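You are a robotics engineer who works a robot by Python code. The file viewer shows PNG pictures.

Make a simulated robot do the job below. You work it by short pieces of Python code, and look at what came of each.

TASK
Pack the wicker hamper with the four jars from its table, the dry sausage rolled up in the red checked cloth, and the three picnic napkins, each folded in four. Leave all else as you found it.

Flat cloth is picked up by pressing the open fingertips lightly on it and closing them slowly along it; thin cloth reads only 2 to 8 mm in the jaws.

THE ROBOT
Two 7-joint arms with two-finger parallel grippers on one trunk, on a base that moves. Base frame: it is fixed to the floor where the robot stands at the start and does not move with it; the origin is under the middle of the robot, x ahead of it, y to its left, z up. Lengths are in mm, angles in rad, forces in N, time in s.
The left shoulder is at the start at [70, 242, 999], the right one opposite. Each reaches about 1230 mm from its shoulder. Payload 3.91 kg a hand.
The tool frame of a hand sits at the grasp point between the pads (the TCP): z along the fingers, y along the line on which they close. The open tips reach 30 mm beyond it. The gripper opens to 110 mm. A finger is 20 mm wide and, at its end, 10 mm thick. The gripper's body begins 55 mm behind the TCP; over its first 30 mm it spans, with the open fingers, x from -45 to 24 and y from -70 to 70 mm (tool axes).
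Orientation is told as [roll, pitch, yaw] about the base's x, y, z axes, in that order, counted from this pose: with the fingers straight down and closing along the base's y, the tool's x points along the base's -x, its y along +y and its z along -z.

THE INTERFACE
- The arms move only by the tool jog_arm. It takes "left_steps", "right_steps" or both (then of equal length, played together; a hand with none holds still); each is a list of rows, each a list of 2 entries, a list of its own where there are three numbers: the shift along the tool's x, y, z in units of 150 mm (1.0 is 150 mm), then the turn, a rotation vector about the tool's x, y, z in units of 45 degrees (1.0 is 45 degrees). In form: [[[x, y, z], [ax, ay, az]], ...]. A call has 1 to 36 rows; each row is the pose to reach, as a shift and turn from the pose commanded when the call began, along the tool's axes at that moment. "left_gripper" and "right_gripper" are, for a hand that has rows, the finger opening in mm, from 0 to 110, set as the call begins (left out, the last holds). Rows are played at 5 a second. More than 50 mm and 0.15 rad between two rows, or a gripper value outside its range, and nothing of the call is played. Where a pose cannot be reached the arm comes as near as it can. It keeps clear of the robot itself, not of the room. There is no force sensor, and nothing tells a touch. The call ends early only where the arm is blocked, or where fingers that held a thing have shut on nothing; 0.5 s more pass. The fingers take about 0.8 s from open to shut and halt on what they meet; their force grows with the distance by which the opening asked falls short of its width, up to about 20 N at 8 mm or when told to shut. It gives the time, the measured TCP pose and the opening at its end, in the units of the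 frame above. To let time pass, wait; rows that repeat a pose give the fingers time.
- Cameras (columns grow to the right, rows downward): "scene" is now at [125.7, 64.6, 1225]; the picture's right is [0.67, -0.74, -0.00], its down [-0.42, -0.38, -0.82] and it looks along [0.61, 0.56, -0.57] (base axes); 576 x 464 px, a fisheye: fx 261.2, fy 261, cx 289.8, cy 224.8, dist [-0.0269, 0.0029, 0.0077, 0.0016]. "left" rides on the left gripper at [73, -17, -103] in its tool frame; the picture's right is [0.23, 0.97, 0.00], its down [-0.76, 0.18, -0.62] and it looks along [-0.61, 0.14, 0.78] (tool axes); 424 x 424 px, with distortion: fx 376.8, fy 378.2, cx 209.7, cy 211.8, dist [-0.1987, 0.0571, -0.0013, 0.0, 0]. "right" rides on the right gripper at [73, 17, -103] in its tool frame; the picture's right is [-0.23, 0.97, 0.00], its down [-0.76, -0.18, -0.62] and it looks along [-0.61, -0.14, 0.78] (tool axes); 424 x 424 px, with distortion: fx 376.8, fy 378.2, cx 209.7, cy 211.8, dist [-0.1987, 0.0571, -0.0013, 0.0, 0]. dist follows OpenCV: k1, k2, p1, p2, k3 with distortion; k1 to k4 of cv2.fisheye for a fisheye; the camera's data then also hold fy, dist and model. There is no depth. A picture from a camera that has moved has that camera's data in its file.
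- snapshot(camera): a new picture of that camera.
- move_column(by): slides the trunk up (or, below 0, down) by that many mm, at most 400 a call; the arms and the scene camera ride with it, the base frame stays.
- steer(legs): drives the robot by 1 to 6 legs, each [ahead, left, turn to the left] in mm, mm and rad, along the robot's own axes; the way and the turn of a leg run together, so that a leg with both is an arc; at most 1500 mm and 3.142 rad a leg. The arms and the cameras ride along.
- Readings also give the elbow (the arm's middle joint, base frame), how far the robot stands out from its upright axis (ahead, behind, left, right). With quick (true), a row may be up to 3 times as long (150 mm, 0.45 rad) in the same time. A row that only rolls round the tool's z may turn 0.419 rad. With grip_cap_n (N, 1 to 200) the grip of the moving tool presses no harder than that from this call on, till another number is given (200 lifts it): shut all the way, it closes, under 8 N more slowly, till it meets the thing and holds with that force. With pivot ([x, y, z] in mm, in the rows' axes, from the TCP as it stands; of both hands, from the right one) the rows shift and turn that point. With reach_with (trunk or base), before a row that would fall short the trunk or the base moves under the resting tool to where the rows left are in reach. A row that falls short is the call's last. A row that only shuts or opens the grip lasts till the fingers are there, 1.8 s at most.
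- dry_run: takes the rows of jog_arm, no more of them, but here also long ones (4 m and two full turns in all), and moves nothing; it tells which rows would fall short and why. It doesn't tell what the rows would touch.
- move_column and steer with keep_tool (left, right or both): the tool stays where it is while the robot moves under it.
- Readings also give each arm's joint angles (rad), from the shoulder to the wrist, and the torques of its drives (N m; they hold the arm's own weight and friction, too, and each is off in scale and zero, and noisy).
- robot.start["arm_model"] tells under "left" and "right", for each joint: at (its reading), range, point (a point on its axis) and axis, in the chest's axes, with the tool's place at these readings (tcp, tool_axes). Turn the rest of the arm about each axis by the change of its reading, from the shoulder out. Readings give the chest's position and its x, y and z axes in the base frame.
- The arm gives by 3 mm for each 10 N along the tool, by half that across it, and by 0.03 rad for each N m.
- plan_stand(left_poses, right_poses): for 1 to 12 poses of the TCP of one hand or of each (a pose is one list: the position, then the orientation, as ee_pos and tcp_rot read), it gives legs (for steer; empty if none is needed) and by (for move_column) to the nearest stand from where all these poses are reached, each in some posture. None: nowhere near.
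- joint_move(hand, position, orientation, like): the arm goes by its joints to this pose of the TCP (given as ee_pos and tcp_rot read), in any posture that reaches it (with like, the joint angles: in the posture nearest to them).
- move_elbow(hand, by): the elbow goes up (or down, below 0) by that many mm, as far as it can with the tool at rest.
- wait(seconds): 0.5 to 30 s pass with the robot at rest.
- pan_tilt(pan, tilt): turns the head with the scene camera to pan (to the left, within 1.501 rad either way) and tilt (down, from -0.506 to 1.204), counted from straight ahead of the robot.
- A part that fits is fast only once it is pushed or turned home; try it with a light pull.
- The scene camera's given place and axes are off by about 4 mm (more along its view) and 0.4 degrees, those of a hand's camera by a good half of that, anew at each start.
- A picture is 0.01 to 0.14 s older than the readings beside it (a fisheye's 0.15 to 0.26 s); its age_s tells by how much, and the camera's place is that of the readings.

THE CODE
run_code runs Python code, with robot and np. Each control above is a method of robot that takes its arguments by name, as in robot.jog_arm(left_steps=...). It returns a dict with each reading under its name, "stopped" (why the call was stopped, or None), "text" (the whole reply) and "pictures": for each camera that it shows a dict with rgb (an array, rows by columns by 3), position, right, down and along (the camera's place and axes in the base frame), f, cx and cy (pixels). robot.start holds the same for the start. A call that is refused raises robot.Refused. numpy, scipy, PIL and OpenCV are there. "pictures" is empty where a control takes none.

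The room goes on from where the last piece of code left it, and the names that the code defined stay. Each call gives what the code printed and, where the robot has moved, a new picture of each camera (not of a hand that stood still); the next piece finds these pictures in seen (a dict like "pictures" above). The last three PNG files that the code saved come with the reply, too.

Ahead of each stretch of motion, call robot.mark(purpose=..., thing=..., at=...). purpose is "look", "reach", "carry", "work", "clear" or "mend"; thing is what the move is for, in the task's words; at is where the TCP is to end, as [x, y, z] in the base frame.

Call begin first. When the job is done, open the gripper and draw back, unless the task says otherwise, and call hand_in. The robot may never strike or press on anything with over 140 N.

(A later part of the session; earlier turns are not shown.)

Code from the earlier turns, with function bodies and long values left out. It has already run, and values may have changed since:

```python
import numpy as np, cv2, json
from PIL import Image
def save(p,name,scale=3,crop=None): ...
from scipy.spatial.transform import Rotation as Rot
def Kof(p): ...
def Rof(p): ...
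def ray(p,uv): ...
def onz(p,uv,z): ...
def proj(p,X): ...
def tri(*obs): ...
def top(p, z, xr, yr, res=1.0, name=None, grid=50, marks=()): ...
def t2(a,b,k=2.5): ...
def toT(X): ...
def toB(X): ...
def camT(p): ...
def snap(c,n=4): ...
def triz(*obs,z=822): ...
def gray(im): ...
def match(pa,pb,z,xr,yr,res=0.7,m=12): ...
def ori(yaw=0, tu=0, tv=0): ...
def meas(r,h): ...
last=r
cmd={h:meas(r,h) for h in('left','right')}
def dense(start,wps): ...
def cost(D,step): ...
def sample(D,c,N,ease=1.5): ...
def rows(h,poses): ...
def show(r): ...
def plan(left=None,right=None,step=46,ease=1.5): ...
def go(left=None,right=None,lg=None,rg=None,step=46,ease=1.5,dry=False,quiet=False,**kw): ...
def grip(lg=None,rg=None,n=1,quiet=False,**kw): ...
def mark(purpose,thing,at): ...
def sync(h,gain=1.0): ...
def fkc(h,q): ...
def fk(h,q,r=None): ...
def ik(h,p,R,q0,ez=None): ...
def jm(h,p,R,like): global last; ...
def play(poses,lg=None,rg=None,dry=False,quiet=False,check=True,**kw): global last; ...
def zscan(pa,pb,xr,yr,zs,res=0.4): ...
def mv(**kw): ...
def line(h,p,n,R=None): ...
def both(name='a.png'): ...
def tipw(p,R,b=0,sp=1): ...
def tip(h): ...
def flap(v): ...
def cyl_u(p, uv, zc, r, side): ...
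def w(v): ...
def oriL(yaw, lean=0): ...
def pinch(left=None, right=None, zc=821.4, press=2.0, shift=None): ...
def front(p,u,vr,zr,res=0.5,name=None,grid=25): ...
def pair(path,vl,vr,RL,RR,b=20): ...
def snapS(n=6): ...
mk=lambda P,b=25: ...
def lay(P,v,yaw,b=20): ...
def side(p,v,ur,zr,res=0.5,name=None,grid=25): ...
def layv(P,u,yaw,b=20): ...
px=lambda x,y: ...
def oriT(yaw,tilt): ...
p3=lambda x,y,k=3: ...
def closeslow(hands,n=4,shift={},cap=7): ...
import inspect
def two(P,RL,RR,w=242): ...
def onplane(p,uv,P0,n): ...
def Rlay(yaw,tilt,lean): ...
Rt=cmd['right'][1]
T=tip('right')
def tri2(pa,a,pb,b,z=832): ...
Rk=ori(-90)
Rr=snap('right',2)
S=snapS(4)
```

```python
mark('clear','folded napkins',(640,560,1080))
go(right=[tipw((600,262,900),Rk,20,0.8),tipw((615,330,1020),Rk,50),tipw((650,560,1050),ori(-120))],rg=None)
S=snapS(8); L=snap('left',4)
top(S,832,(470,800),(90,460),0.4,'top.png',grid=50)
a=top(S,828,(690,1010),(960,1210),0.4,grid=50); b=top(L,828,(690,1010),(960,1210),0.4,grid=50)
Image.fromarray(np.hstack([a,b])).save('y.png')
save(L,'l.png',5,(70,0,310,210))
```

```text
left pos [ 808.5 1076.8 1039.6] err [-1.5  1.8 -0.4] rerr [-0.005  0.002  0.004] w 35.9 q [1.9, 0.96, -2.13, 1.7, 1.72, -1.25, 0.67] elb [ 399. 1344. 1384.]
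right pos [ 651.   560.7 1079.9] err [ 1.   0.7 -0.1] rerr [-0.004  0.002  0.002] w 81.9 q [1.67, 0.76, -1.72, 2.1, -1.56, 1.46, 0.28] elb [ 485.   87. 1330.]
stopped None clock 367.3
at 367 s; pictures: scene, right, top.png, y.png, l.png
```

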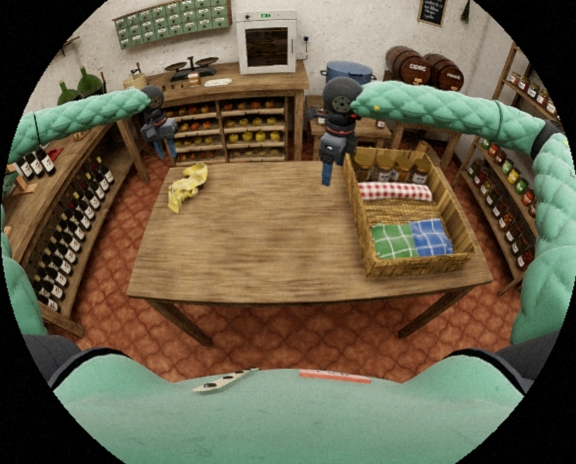

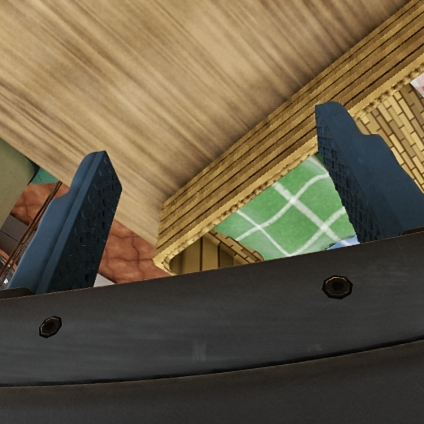

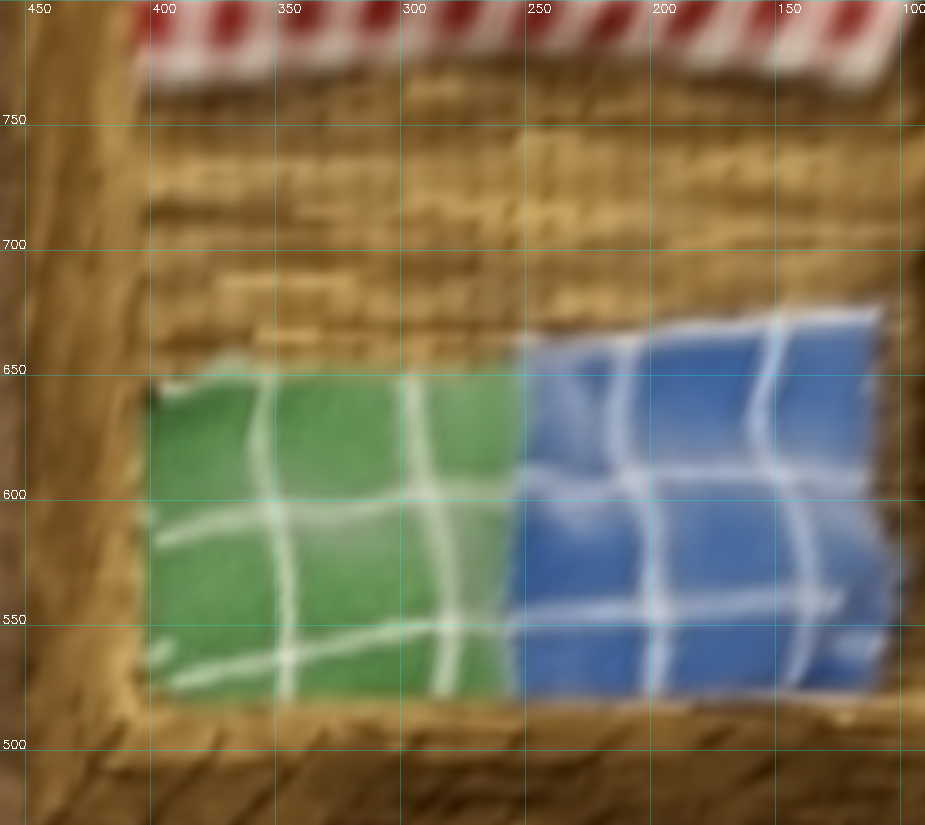

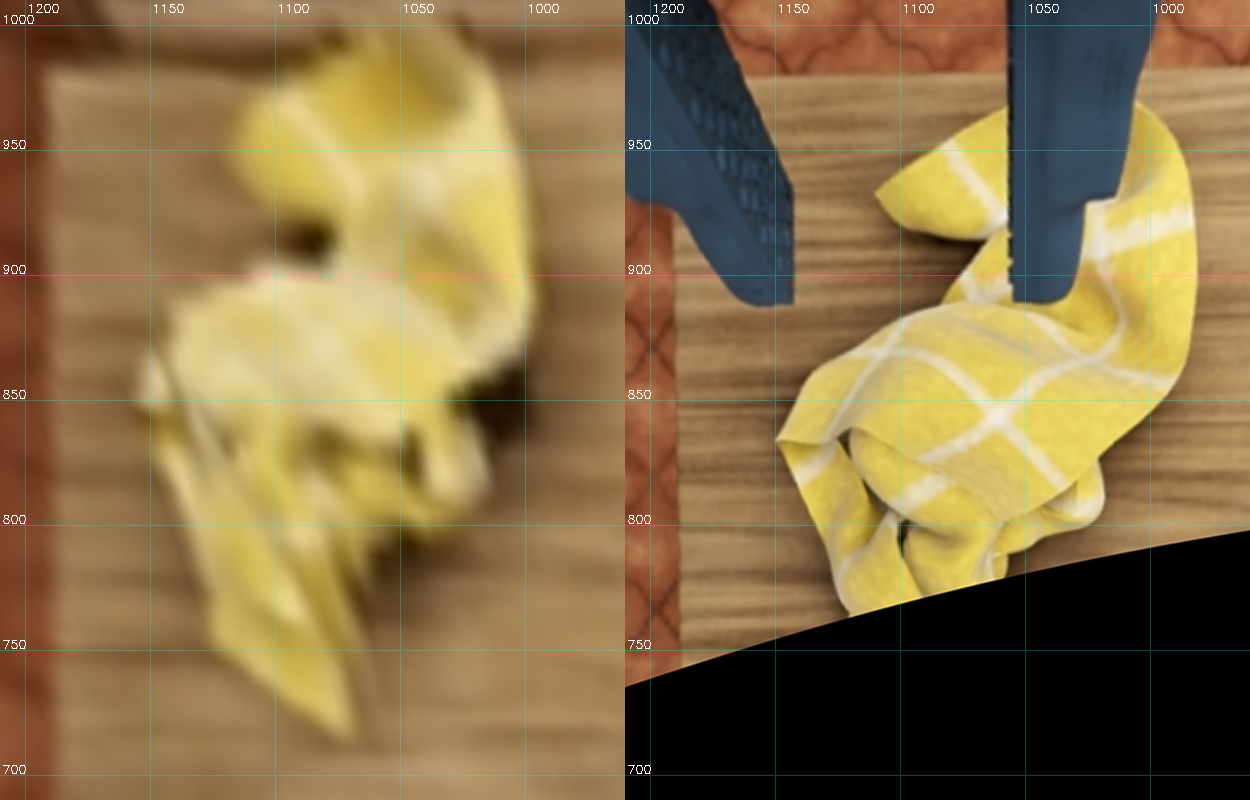

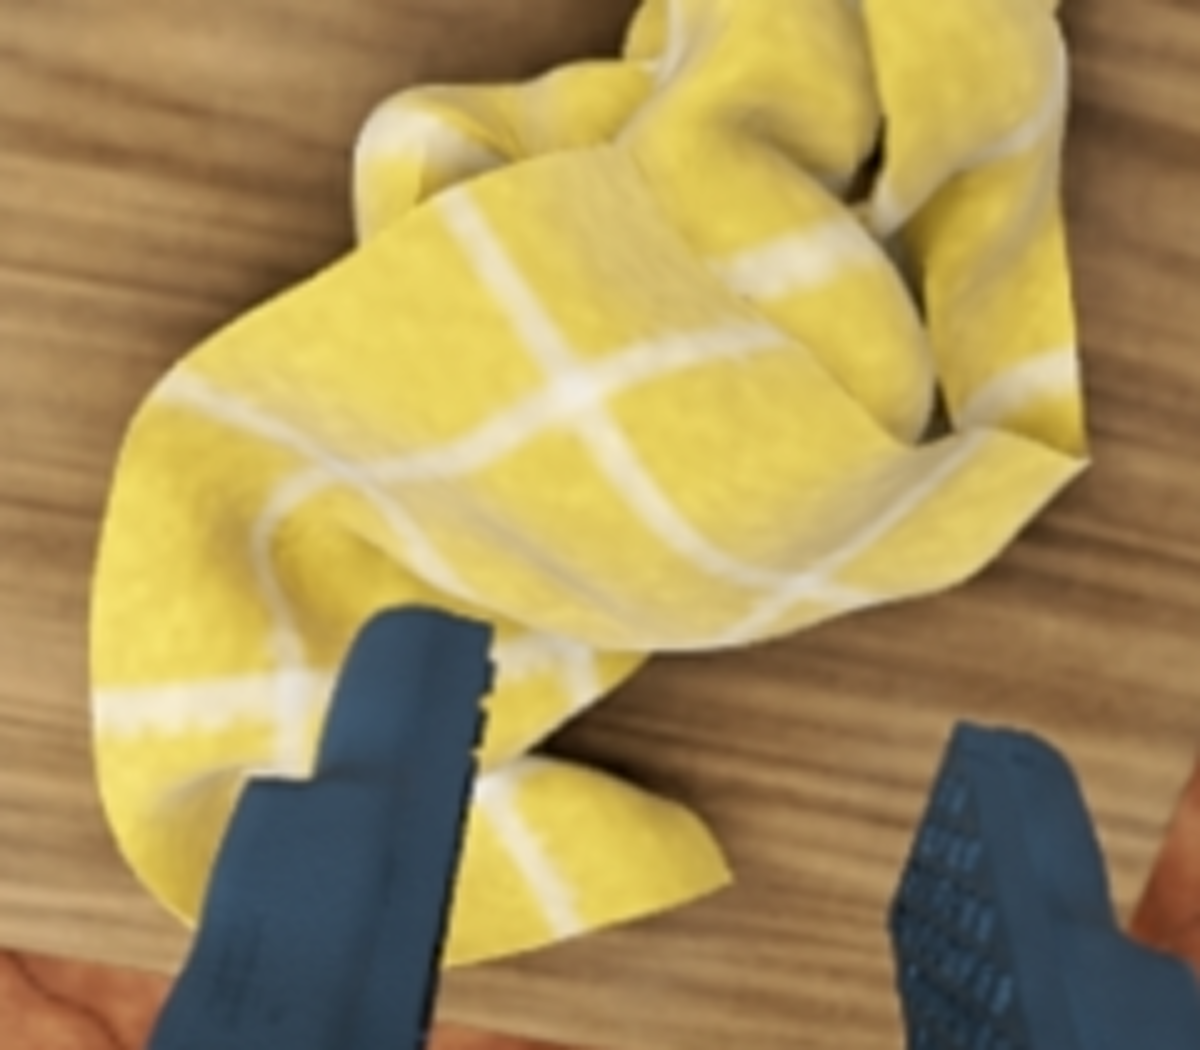

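```python
for nm,a,b in [('A',(950,1116),(932,1110)),('Aline',(968,1098),(952,1081)),('Aline2',(932,1067),(921,1058)),('kink',(862,1152),(834,1149)),('bump',(815,1020),(810,1019))]:
    print(nm,tri2(S,a,L,b,828))
save(S,'s.png',16,(160,155,218,220))
```

```text
A (array([ 922.1, 1104.4,  848.2]), [3.4, 3.4])
Aline (array([ 931.6, 1079.1,  857.4]), [0.2, 0.2])
Aline2 (array([ 912.1, 1057.7,  844.1]), [0.6, 0.6])
kink (array([ 827.1, 1135.4,  858.2]), [5.5, 5.5])
bump (array([ 809.9, 1018.6,  832. ]), [1.2, 1.2])
at 367 s; pictures: s.png
```

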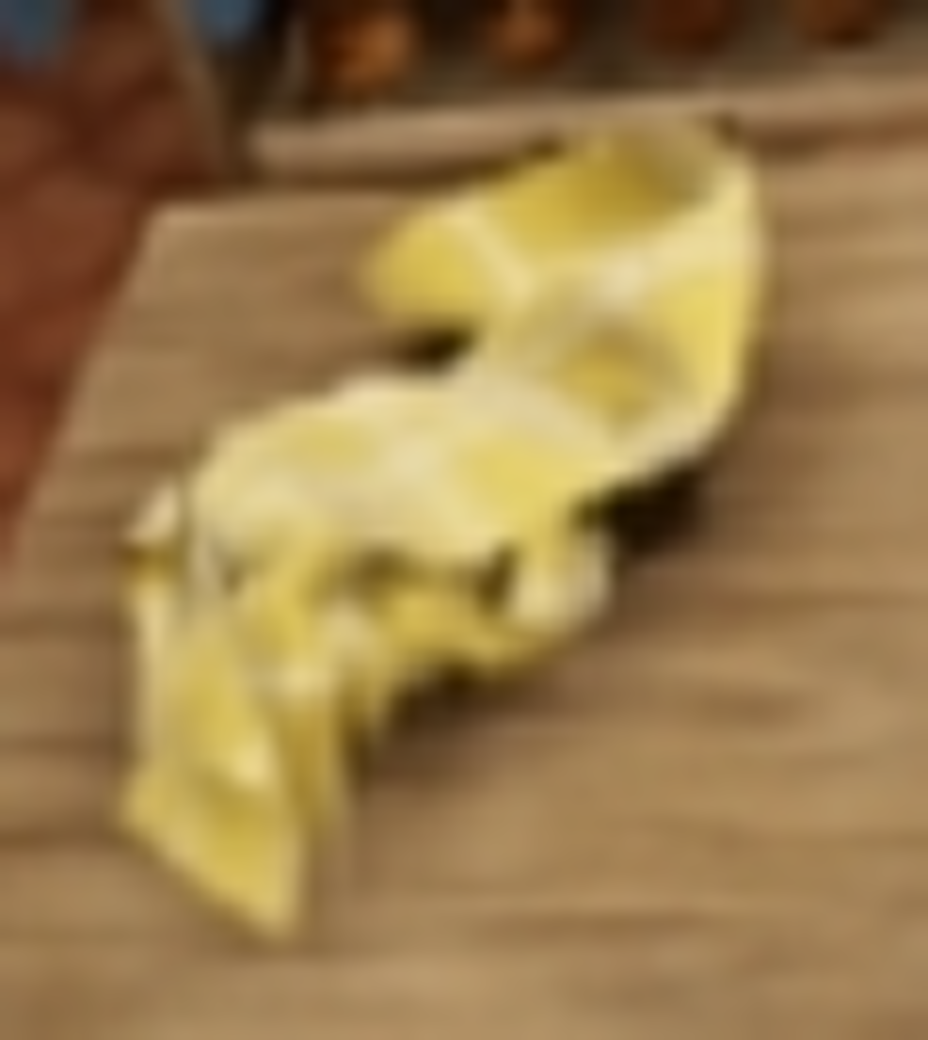

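```python
mark('reach','yellow napkin',(722,1074,960))
go(left=[tipw((880,1125,1010),ori(-50),40),tipw((925,1135,950),ori(-90))],right=[tipw((665,900,1030),ori(-140),80),tipw((718,1072,925),ori(-155))],rg=36,lg=36)
L=snap('left',3); Rr=snap('right',3)
save(L,'l.png',3,(0,0,424,290)); save(Rr,'r.png',3,(0,0,424,290))
top(Rr,823,(660,860),(980,1180),0.25,'top.png',grid=25);
```

```text
left pos [ 923.7 1136.3  979.4] err [-1.3  1.3 -0.6] rerr [-0.     0.004  0.006] w 35.9 q [1.7, 0.83, -2.01, 1.31, 1.74, -1.25, -1.13] elb [ 462. 1296. 1331.]
right pos [ 719.2 1071.5  953.6] err [ 1.2 -0.5 -1.4] rerr [-0.001 -0.003 -0.003] w 36.1 q [1.48, -0.22, -1.75, 1.18, -1.61, 1.39, 0.98] elb [ 589.  586. 1244.]
stopped None clock 370.6
at 371 s; pictures: scene, right, left, l.png, r.png, top.png
```

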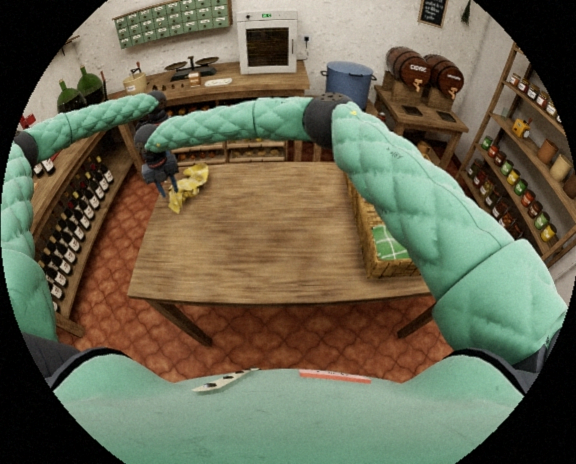

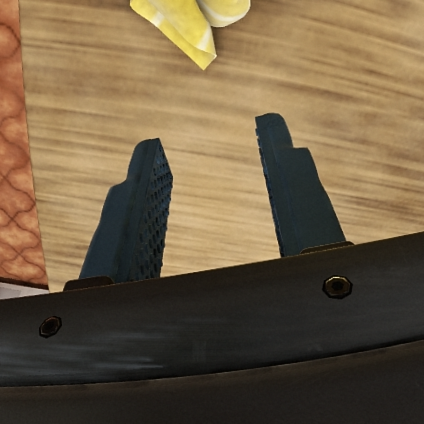

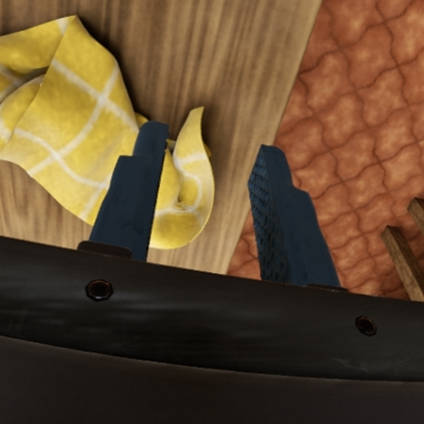

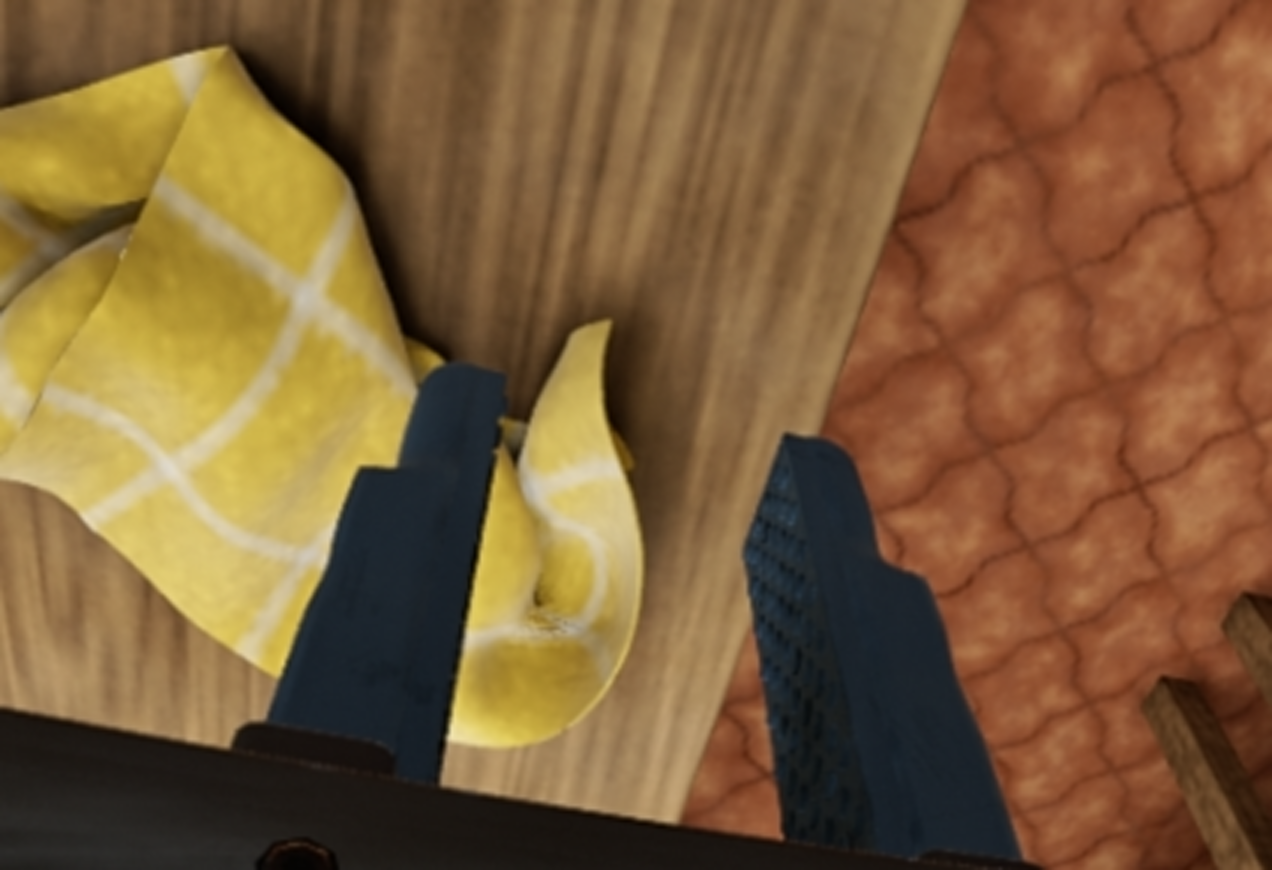

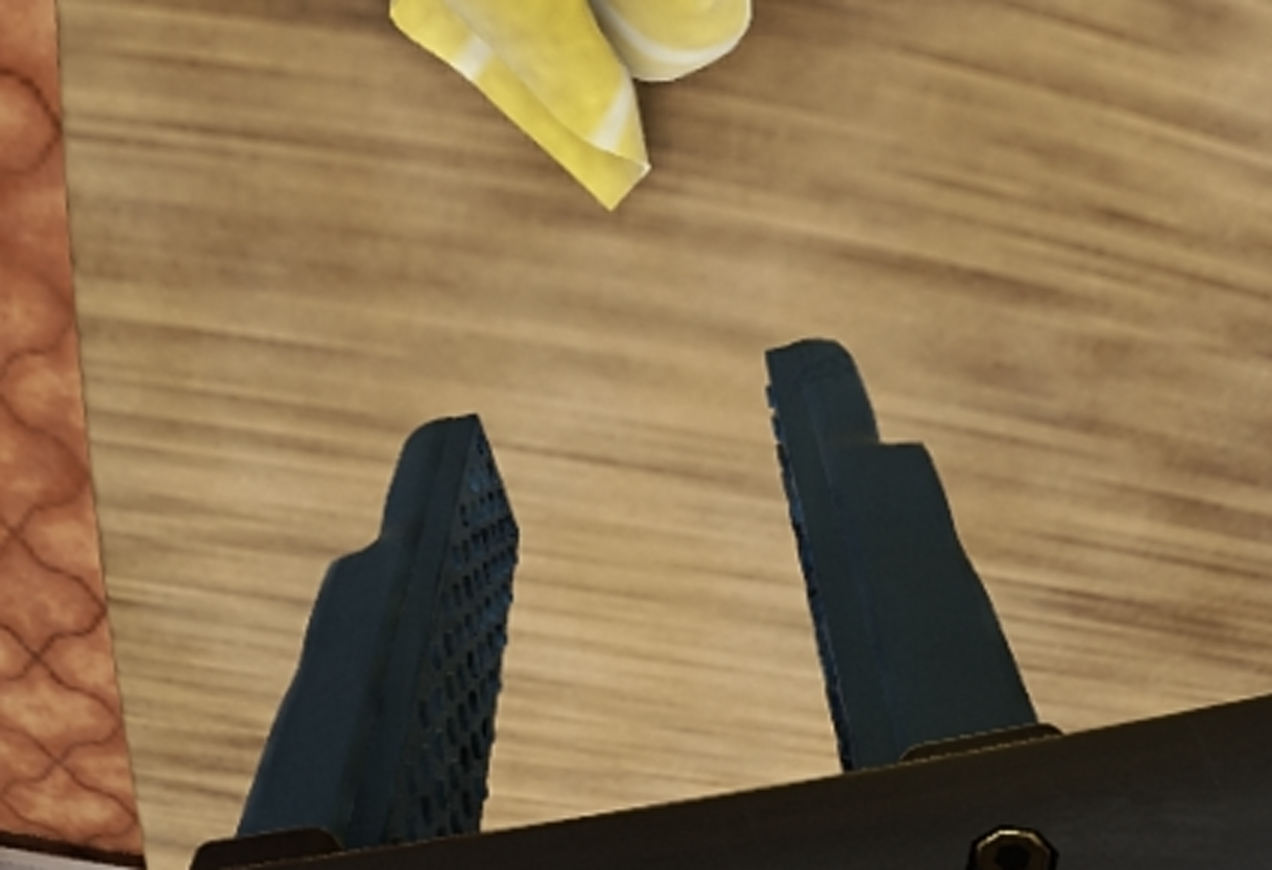

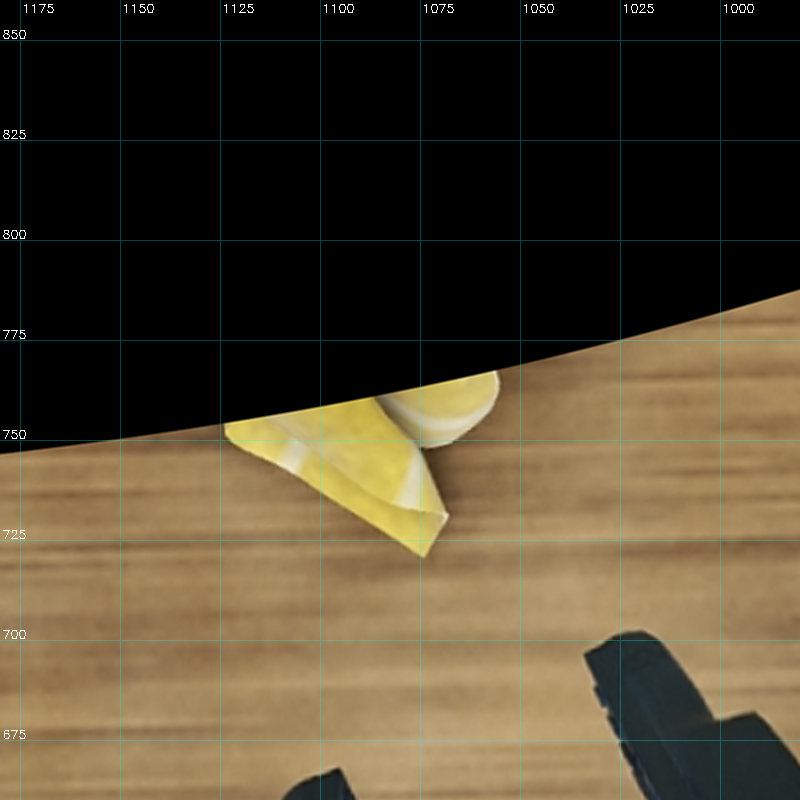

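```python
def recam(p,pose_now,pose_old):
    (p1,R1),(p0,R0_)=pose_now,pose_old; M=R0_@R1.T; q=dict(p)
    q['position']=p0+M@(np.array(p['position'])-p1)
    for k in('right','down','along'): q[k]=M@np.array(p[k])
    return q
L2=L
L1=recam(L2,meas(last,'left'),(np.array([808.5,1076.8,1039.6]),Rot.from_rotvec([-0.005,0.002,0.004]).as_matrix()@ori(0)))
f1=lambda x,y:(70+(x+.5)/5-.5,(y+.5)/5-.5)
pts=dict(A=((733,880),(610,320)),Aline_far=((575,932),(620,465)),Across=((490,787),(535,490)),A2=((690,805),(572,333)),B=((1090,462),(228,47)),lb=((985,430),(160,180)),la=((790,345),(45,392)),
 l5=((445,195),(90,522)),l4=((165,380),(245,655)),x5a=((575,390),(168,470)),x5b=((800,585),(308,298)),x4a=((345,470),(310,558)))
for k,(a,b) in pts.items(): print(k,tri((L1,f1(*a)),(L2,p3(*b))))
for z in (835,845,855): print('D',onz(L1,f1(620,145),z).round())
save(L2,'l.png',6,(0,60,230,270))
```

```text
A (array([ 925. , 1109.8,  841.8]), [0.4, 0.4])
Aline_far (array([ 933.9, 1081.8,  856. ]), [0.4, 0.4])
Across (array([ 916.7, 1061.4,  840.3]), [0.7, 0.7])
A2 (array([ 917.8, 1099.7,  829.9]), [0.4, 0.4])
B (array([ 833.1, 1150.2,  833.6]), [0.3, 0.3])
lb (array([ 826.2, 1126. ,  853.8]), [0.7, 0.7])
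la (array([ 812.3, 1089.1,  883.2]), [1.1, 1.1])
l5 (array([ 809.1, 1037.4,  855.7]), [0.5, 0.5])
l4 (array([848.3, 997.7, 849.4]), [0.3, 0.3])
x5a (array([ 832., 1062.,  863.]), [0.7, 0.7])
x5b (array([ 859.4, 1105. ,  852.2]), [0.3, 0.3])
x4a (array([ 862.2, 1026.9,  839.1]), [0.8, 0.8])
D [ 800. 1062.  835.]
D [ 798. 1061.  845.]
D [ 796. 1061.  855.]
at 371 s; pictures: l.png
```

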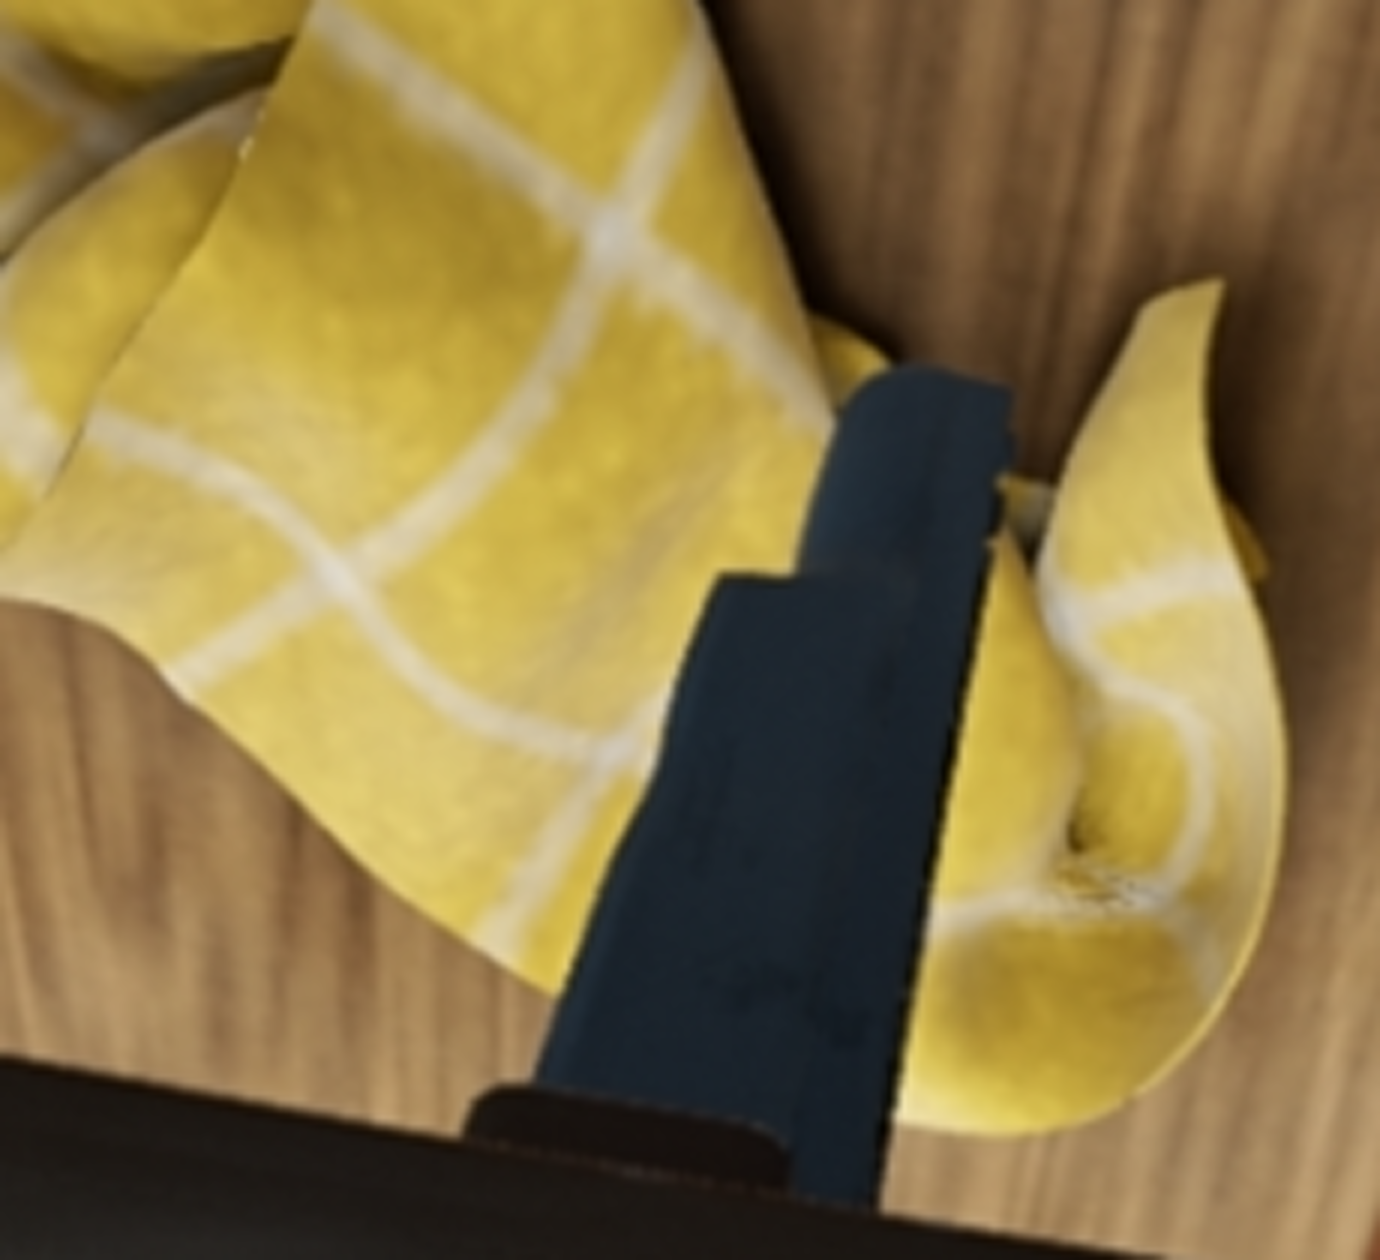

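```python
def frame(z,y):
    z=np.array(z,float); z/=np.linalg.norm(z); y=np.array(y,float); y=y-z*np.dot(y,z); y/=np.linalg.norm(y)
    return np.c_[np.cross(y,z),y,z]
def az(a,p): a,p=np.radians([a,p]); return np.array([np.cos(p)*np.cos(a),np.cos(p)*np.sin(a),-np.sin(p)])
nD=np.array([0.41,-0.40,0.82]); D=np.array([791,1060,877.])
print('E',onz(L2,(1265/6,60+575/6),823).round())
for a in (0,15,30):
    RD=frame(az(a,35),-nD); print(a,RD.round(2).tolist())
    go(right=[tipw((715,1045,935),frame(az(a,65),-nD),30),tipw(D-35*RD[:,2],RD),tipw(D+15*RD[:,2],RD)],dry=True)
RA=oriL(-90,30)
go(left=[tipw(np.array([923,1092,833])-50*RA[:,2],RA),tipw((923,1092,833),RA)],dry=True)
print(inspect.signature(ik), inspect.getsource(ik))
```

```text
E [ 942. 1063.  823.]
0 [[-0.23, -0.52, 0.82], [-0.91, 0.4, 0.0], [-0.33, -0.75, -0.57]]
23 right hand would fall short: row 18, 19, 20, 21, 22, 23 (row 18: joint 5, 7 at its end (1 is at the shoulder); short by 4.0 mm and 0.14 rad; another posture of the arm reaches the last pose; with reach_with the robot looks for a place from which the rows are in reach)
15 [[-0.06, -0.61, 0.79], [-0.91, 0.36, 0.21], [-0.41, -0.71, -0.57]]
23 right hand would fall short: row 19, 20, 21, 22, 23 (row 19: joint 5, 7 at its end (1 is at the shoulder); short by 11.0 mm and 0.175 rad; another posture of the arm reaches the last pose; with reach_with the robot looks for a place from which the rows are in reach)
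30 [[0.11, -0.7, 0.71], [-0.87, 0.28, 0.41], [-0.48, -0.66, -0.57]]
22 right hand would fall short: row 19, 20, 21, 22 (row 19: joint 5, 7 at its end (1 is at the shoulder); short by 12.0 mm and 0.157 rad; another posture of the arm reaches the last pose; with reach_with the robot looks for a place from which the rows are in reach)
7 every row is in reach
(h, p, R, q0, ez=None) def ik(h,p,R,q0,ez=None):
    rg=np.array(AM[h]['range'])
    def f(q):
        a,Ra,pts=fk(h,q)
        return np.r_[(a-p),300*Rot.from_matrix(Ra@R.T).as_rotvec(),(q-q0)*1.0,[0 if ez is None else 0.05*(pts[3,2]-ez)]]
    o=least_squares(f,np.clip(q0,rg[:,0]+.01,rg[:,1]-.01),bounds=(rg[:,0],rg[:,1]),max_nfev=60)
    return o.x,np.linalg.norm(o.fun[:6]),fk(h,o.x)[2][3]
at 371 s; pictures: scene
```

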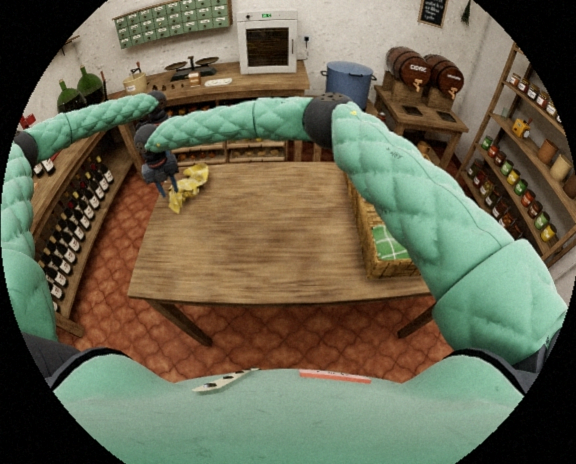

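```python
RD=frame(az(28,27),nD); print(RD.round(2))
W=[tipw((715,1040,935),frame(az(28,60),[0.9,-0.1,0.3]),30),tipw(D-42*RD[:,2],RD)]
r=go(right=W+[tipw(D+15*RD[:,2],RD)],dry=True)
if 'short' not in r['text']:
    mark('reach','yellow napkin',D-72*RD[:,2])
    TA=np.array([923,1093,833.])
    go(right=W,left=[tipw(TA-60*RA[:,2],RA)],rg=28,lg=28)
    L=snap('left',3); Rr=snap('right',3)
    save(L,'l.png',3,(0,0,424,290)); save(Rr,'r.png',3,(0,0,424,290))
```

```text
[[-0.17  0.59  0.79]
 [ 0.85 -0.32  0.42]
 [ 0.5   0.74 -0.45]]
15 every row is in reach
left pos [ 921.2 1140.4  910. ] err [-1.8  2.4 -0.9] rerr [-0.001  0.002  0.002] w 27.9 q [1.45, 0.88, -1.8, 1.14, 2.19, -1.16, -1.52] elb [ 442. 1313. 1245.]
right pos [ 734.9 1031.   908.4] err [ 0.6  1.1 -1.3] rerr [-0.003  0.    -0.003] w 28.1 q [1.69, -0.21, -2.29, 1.61, -2.86, 1.03, 1.21] elb [ 595.  573. 1336.]
stopped None clock 374.6
at 375 s; pictures: scene, right, left, l.png, r.png
```

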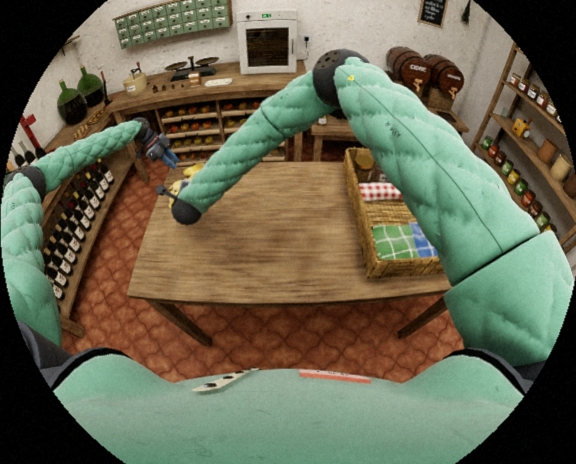

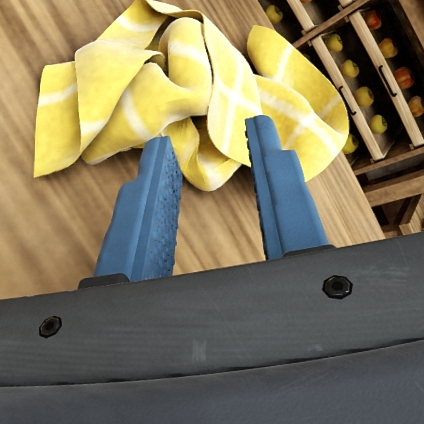

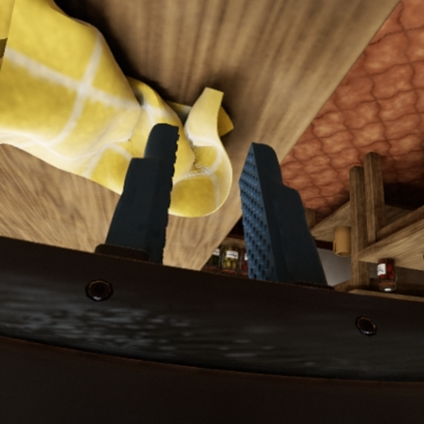

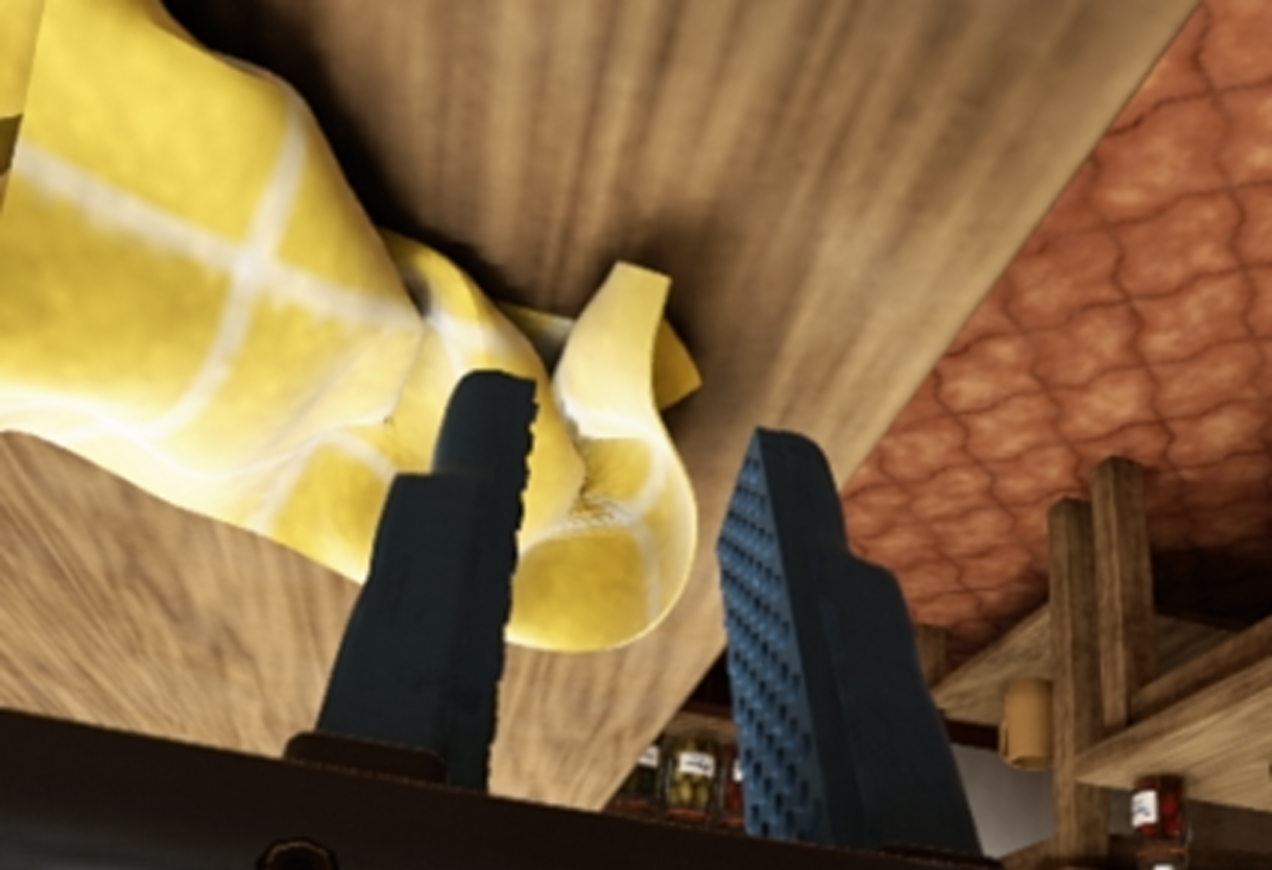

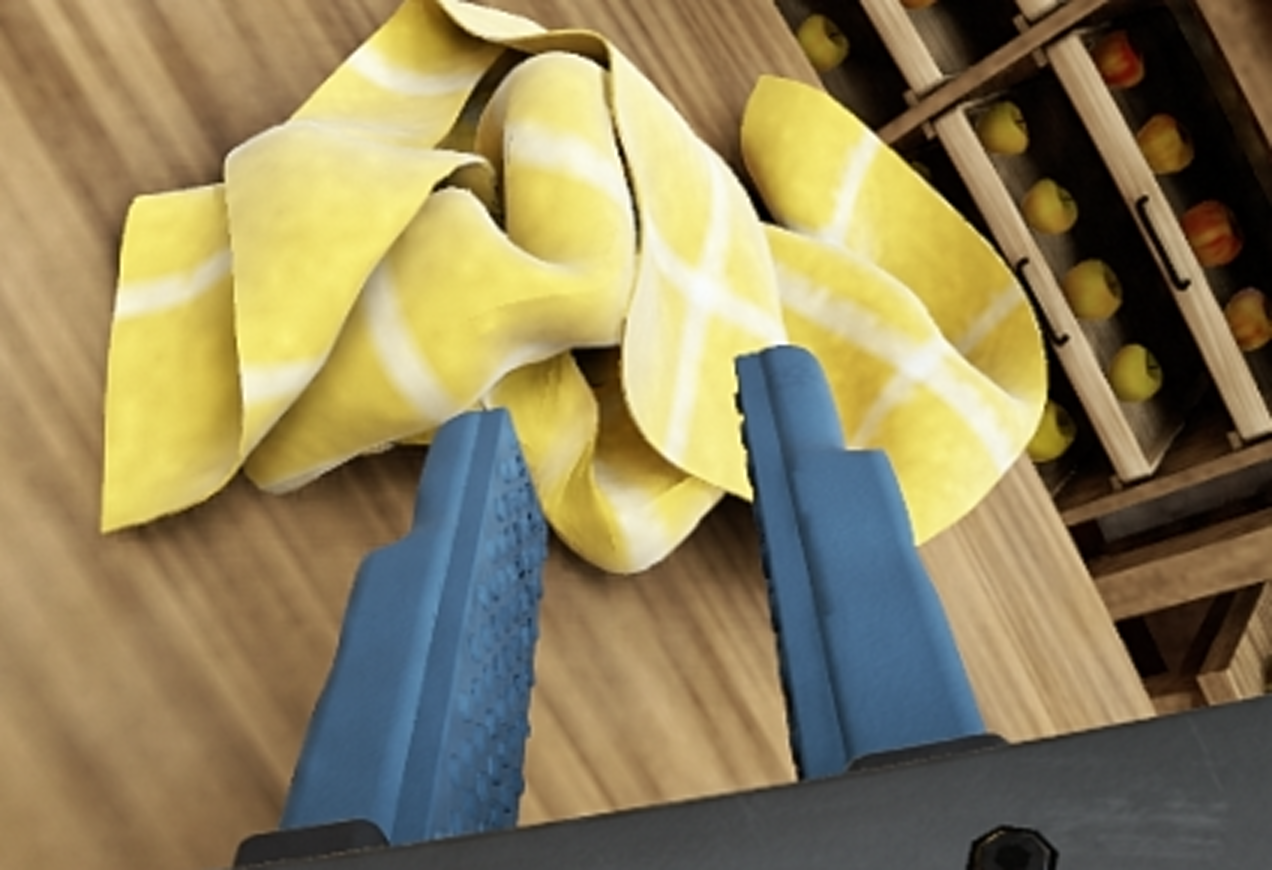

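```python
save(Rr,'r.png',10,(150,55,265,200))
print('la',tri((L1,f1(790,345)),(Rr,p3(642,237))))
print('l5',tri((L1,f1(445,195)),(Rr,p3(672,458))))
print('x5a',tri((L1,f1(575,390)),(Rr,p3(703,292))))
for b in [(625,320),(621,350),(623,380),(630,410)]: print('D?',b,tri((L1,f1(620,145)),(Rr,p3(*b))))
print('A',tri((L1,f1(733,880)),(L,p3(670,277)),(Rr,p3(762,75))))
print('E',tri((L2,(1265/6,60+575/6)),(L,p3(702,385))))
```

```text
la (array([ 816.9, 1083.3,  867.3]), [8.4, 8.4])
l5 (array([ 809.4, 1037.1,  853.1]), [0.5, 0.5])
x5a (array([ 832.1, 1062. ,  861.3]), [0.4, 0.4])
D? (625, 320) (array([ 791.7, 1061.2,  876.6]), [0.2, 0.2])
D? (621, 350) (array([ 793.1, 1059.5,  870.9]), [2.0, 2.0])
D? (623, 380) (array([ 794.1, 1057.3,  866.7]), [4.1, 4.1])
D? (630, 410) (array([ 794.4, 1054.8,  864.3]), [6.6, 6.6])
A (array([ 925.8, 1110.5,  840.6]), [0.4, 0.3, 0.5])
E (array([ 941.5, 1065.7,  828.2]), [0.3, 0.3])
at 375 s; pictures: r.png
```

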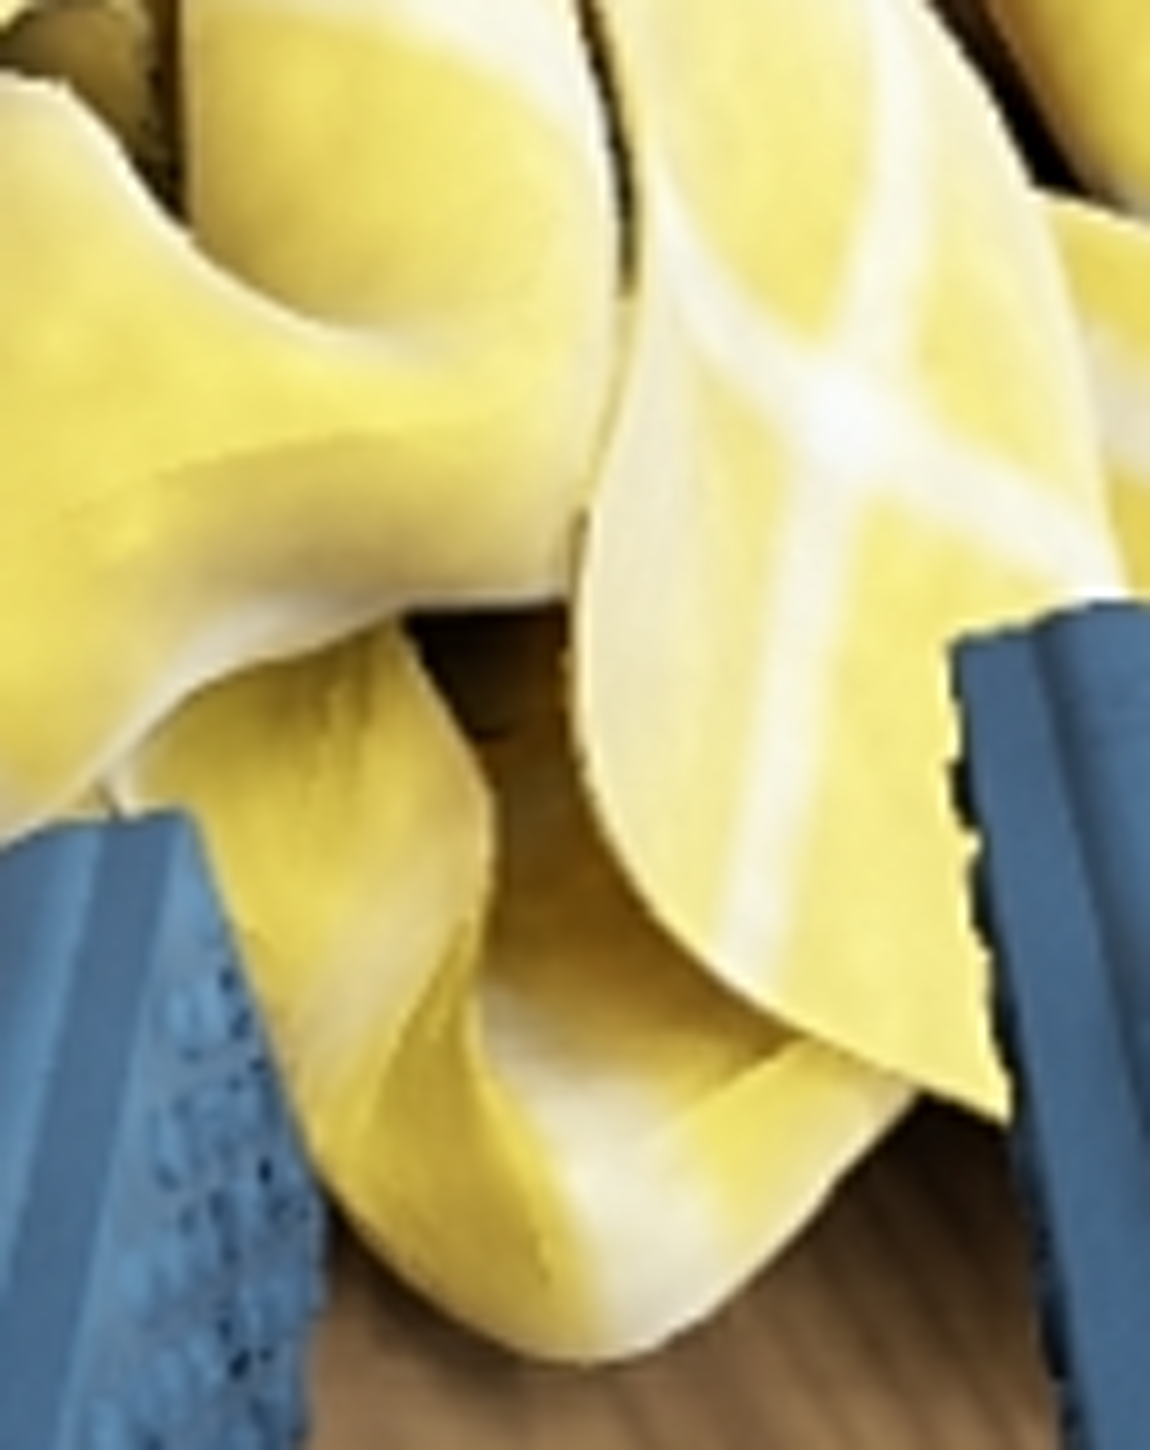

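```python
f10=lambda x,y:(150+(x+.5)/10-.5,55+(y+.5)/10-.5)
eL=np.array([(620,145),(590,147),(560,153),(520,166),(480,181),(445,195)],float)
tt=np.linspace(0,5,60); eLd=np.c_[np.interp(tt,range(6),eL[:,0]),np.interp(tt,range(6),eL[:,1])]
for b in [(582,520),(572,620),(580,750),(610,840),(680,935)]:
    c=min((tri((L1,f1(*a)),(Rr,f10(*b))) for a in eLd),key=lambda r:r[1][0]); print(b,c,np.linalg.norm(c[0]-[791.7,1061.2,876.6]).round(1),(RD.T@(c[0]-tip('right'))).round(1))
print('x5a',(RD.T@(np.array([832.1,1062,861.3])-tip('right'))).round(1),'D',(RD.T@(np.array([791.7,1061.2,876.6])-tip('right'))).round(1))
for nm,P_ in dict(A=(925.6,1110.2,841),F=(934,1082,856),X=(917,1061,840),A2=(918,1100,830),E=(941.5,1065.7,828)).items(): print(nm,(RA.T@(np.array(P_)-TA)).round(1))
```

```text
(582, 520) (array([ 791.8, 1061.1,  876.2]), [0.0, 0.0]) 0.4 [ 0.4 -0.5 43.5]
(572, 620) (array([ 794.2, 1057.6,  870.1]), [0.1, 0.1]) 7.8 [-6.  -2.4 46.6]
(580, 750) (array([ 798.7, 1051.9,  861.5]), [0.1, 0.1]) 19.1 [-15.9  -4.3  51.7]
(610, 840) (array([ 802.5, 1047.1,  856.3]), [0.0, 0.0]) 27.0 [-23.2  -4.4  55. ]
(680, 935) (array([ 807.4, 1040.7,  852.6]), [0.1, 0.1]) 35.3 [-31.3  -2.2  57.9]
x5a [-12.9  12.2  82.3] D [ 0.7 -0.3 43.2]
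A [ 10.9   2.6 -15.5]
F [-21.   11.  -14.4]
X [-31.2  -6.    9.9]
A2 [ 7.6 -5.  -0.9]
E [-21.1  18.5  18. ]
at 375 s; pictures: none, as the robot has not moved
```

```python
T0=tip('right'); w=lambda x,y,z:T0+RD@np.array([x,y,z],float)
mark('reach','yellow napkin',w(-17,12,37))
go(right=[tipw(w(-17,5,38),RD,5,0.5),tipw(w(-17,6,55),RD,4,0.3),tipw(w(-17,12,67),RD,0,0.3)],left=[tipw(TA+[1,-1.5,0.5],RA,0,0.4)])
L=snap('left',3); Rr=snap('right',3)
save(L,'l.png',4,(80,20,340,230)); save(Rr,'r.png',4,(80,20,340,230))
```

```text
left pos [ 922.6 1107.5  858.6] err [-1.4  1.  -0.9] rerr [-0.001  0.003  0.001] w 27.9 q [1.39, 0.83, -1.8, 1.12, 2.18, -1.09, -1.52] elb [ 456. 1296. 1220.]
right pos [ 797.7 1038.9  879.2] err [ 0.7 -0.7 -0.5] rerr [-0.003  0.    -0.004] w 28.1 q [1.66, -0.26, -2.37, 1.43, -2.87, 0.89, 1.25] elb [ 588.  598. 1322.]
stopped None clock 377.0
at 377 s; pictures: scene, right, left, l.png, r.png
```

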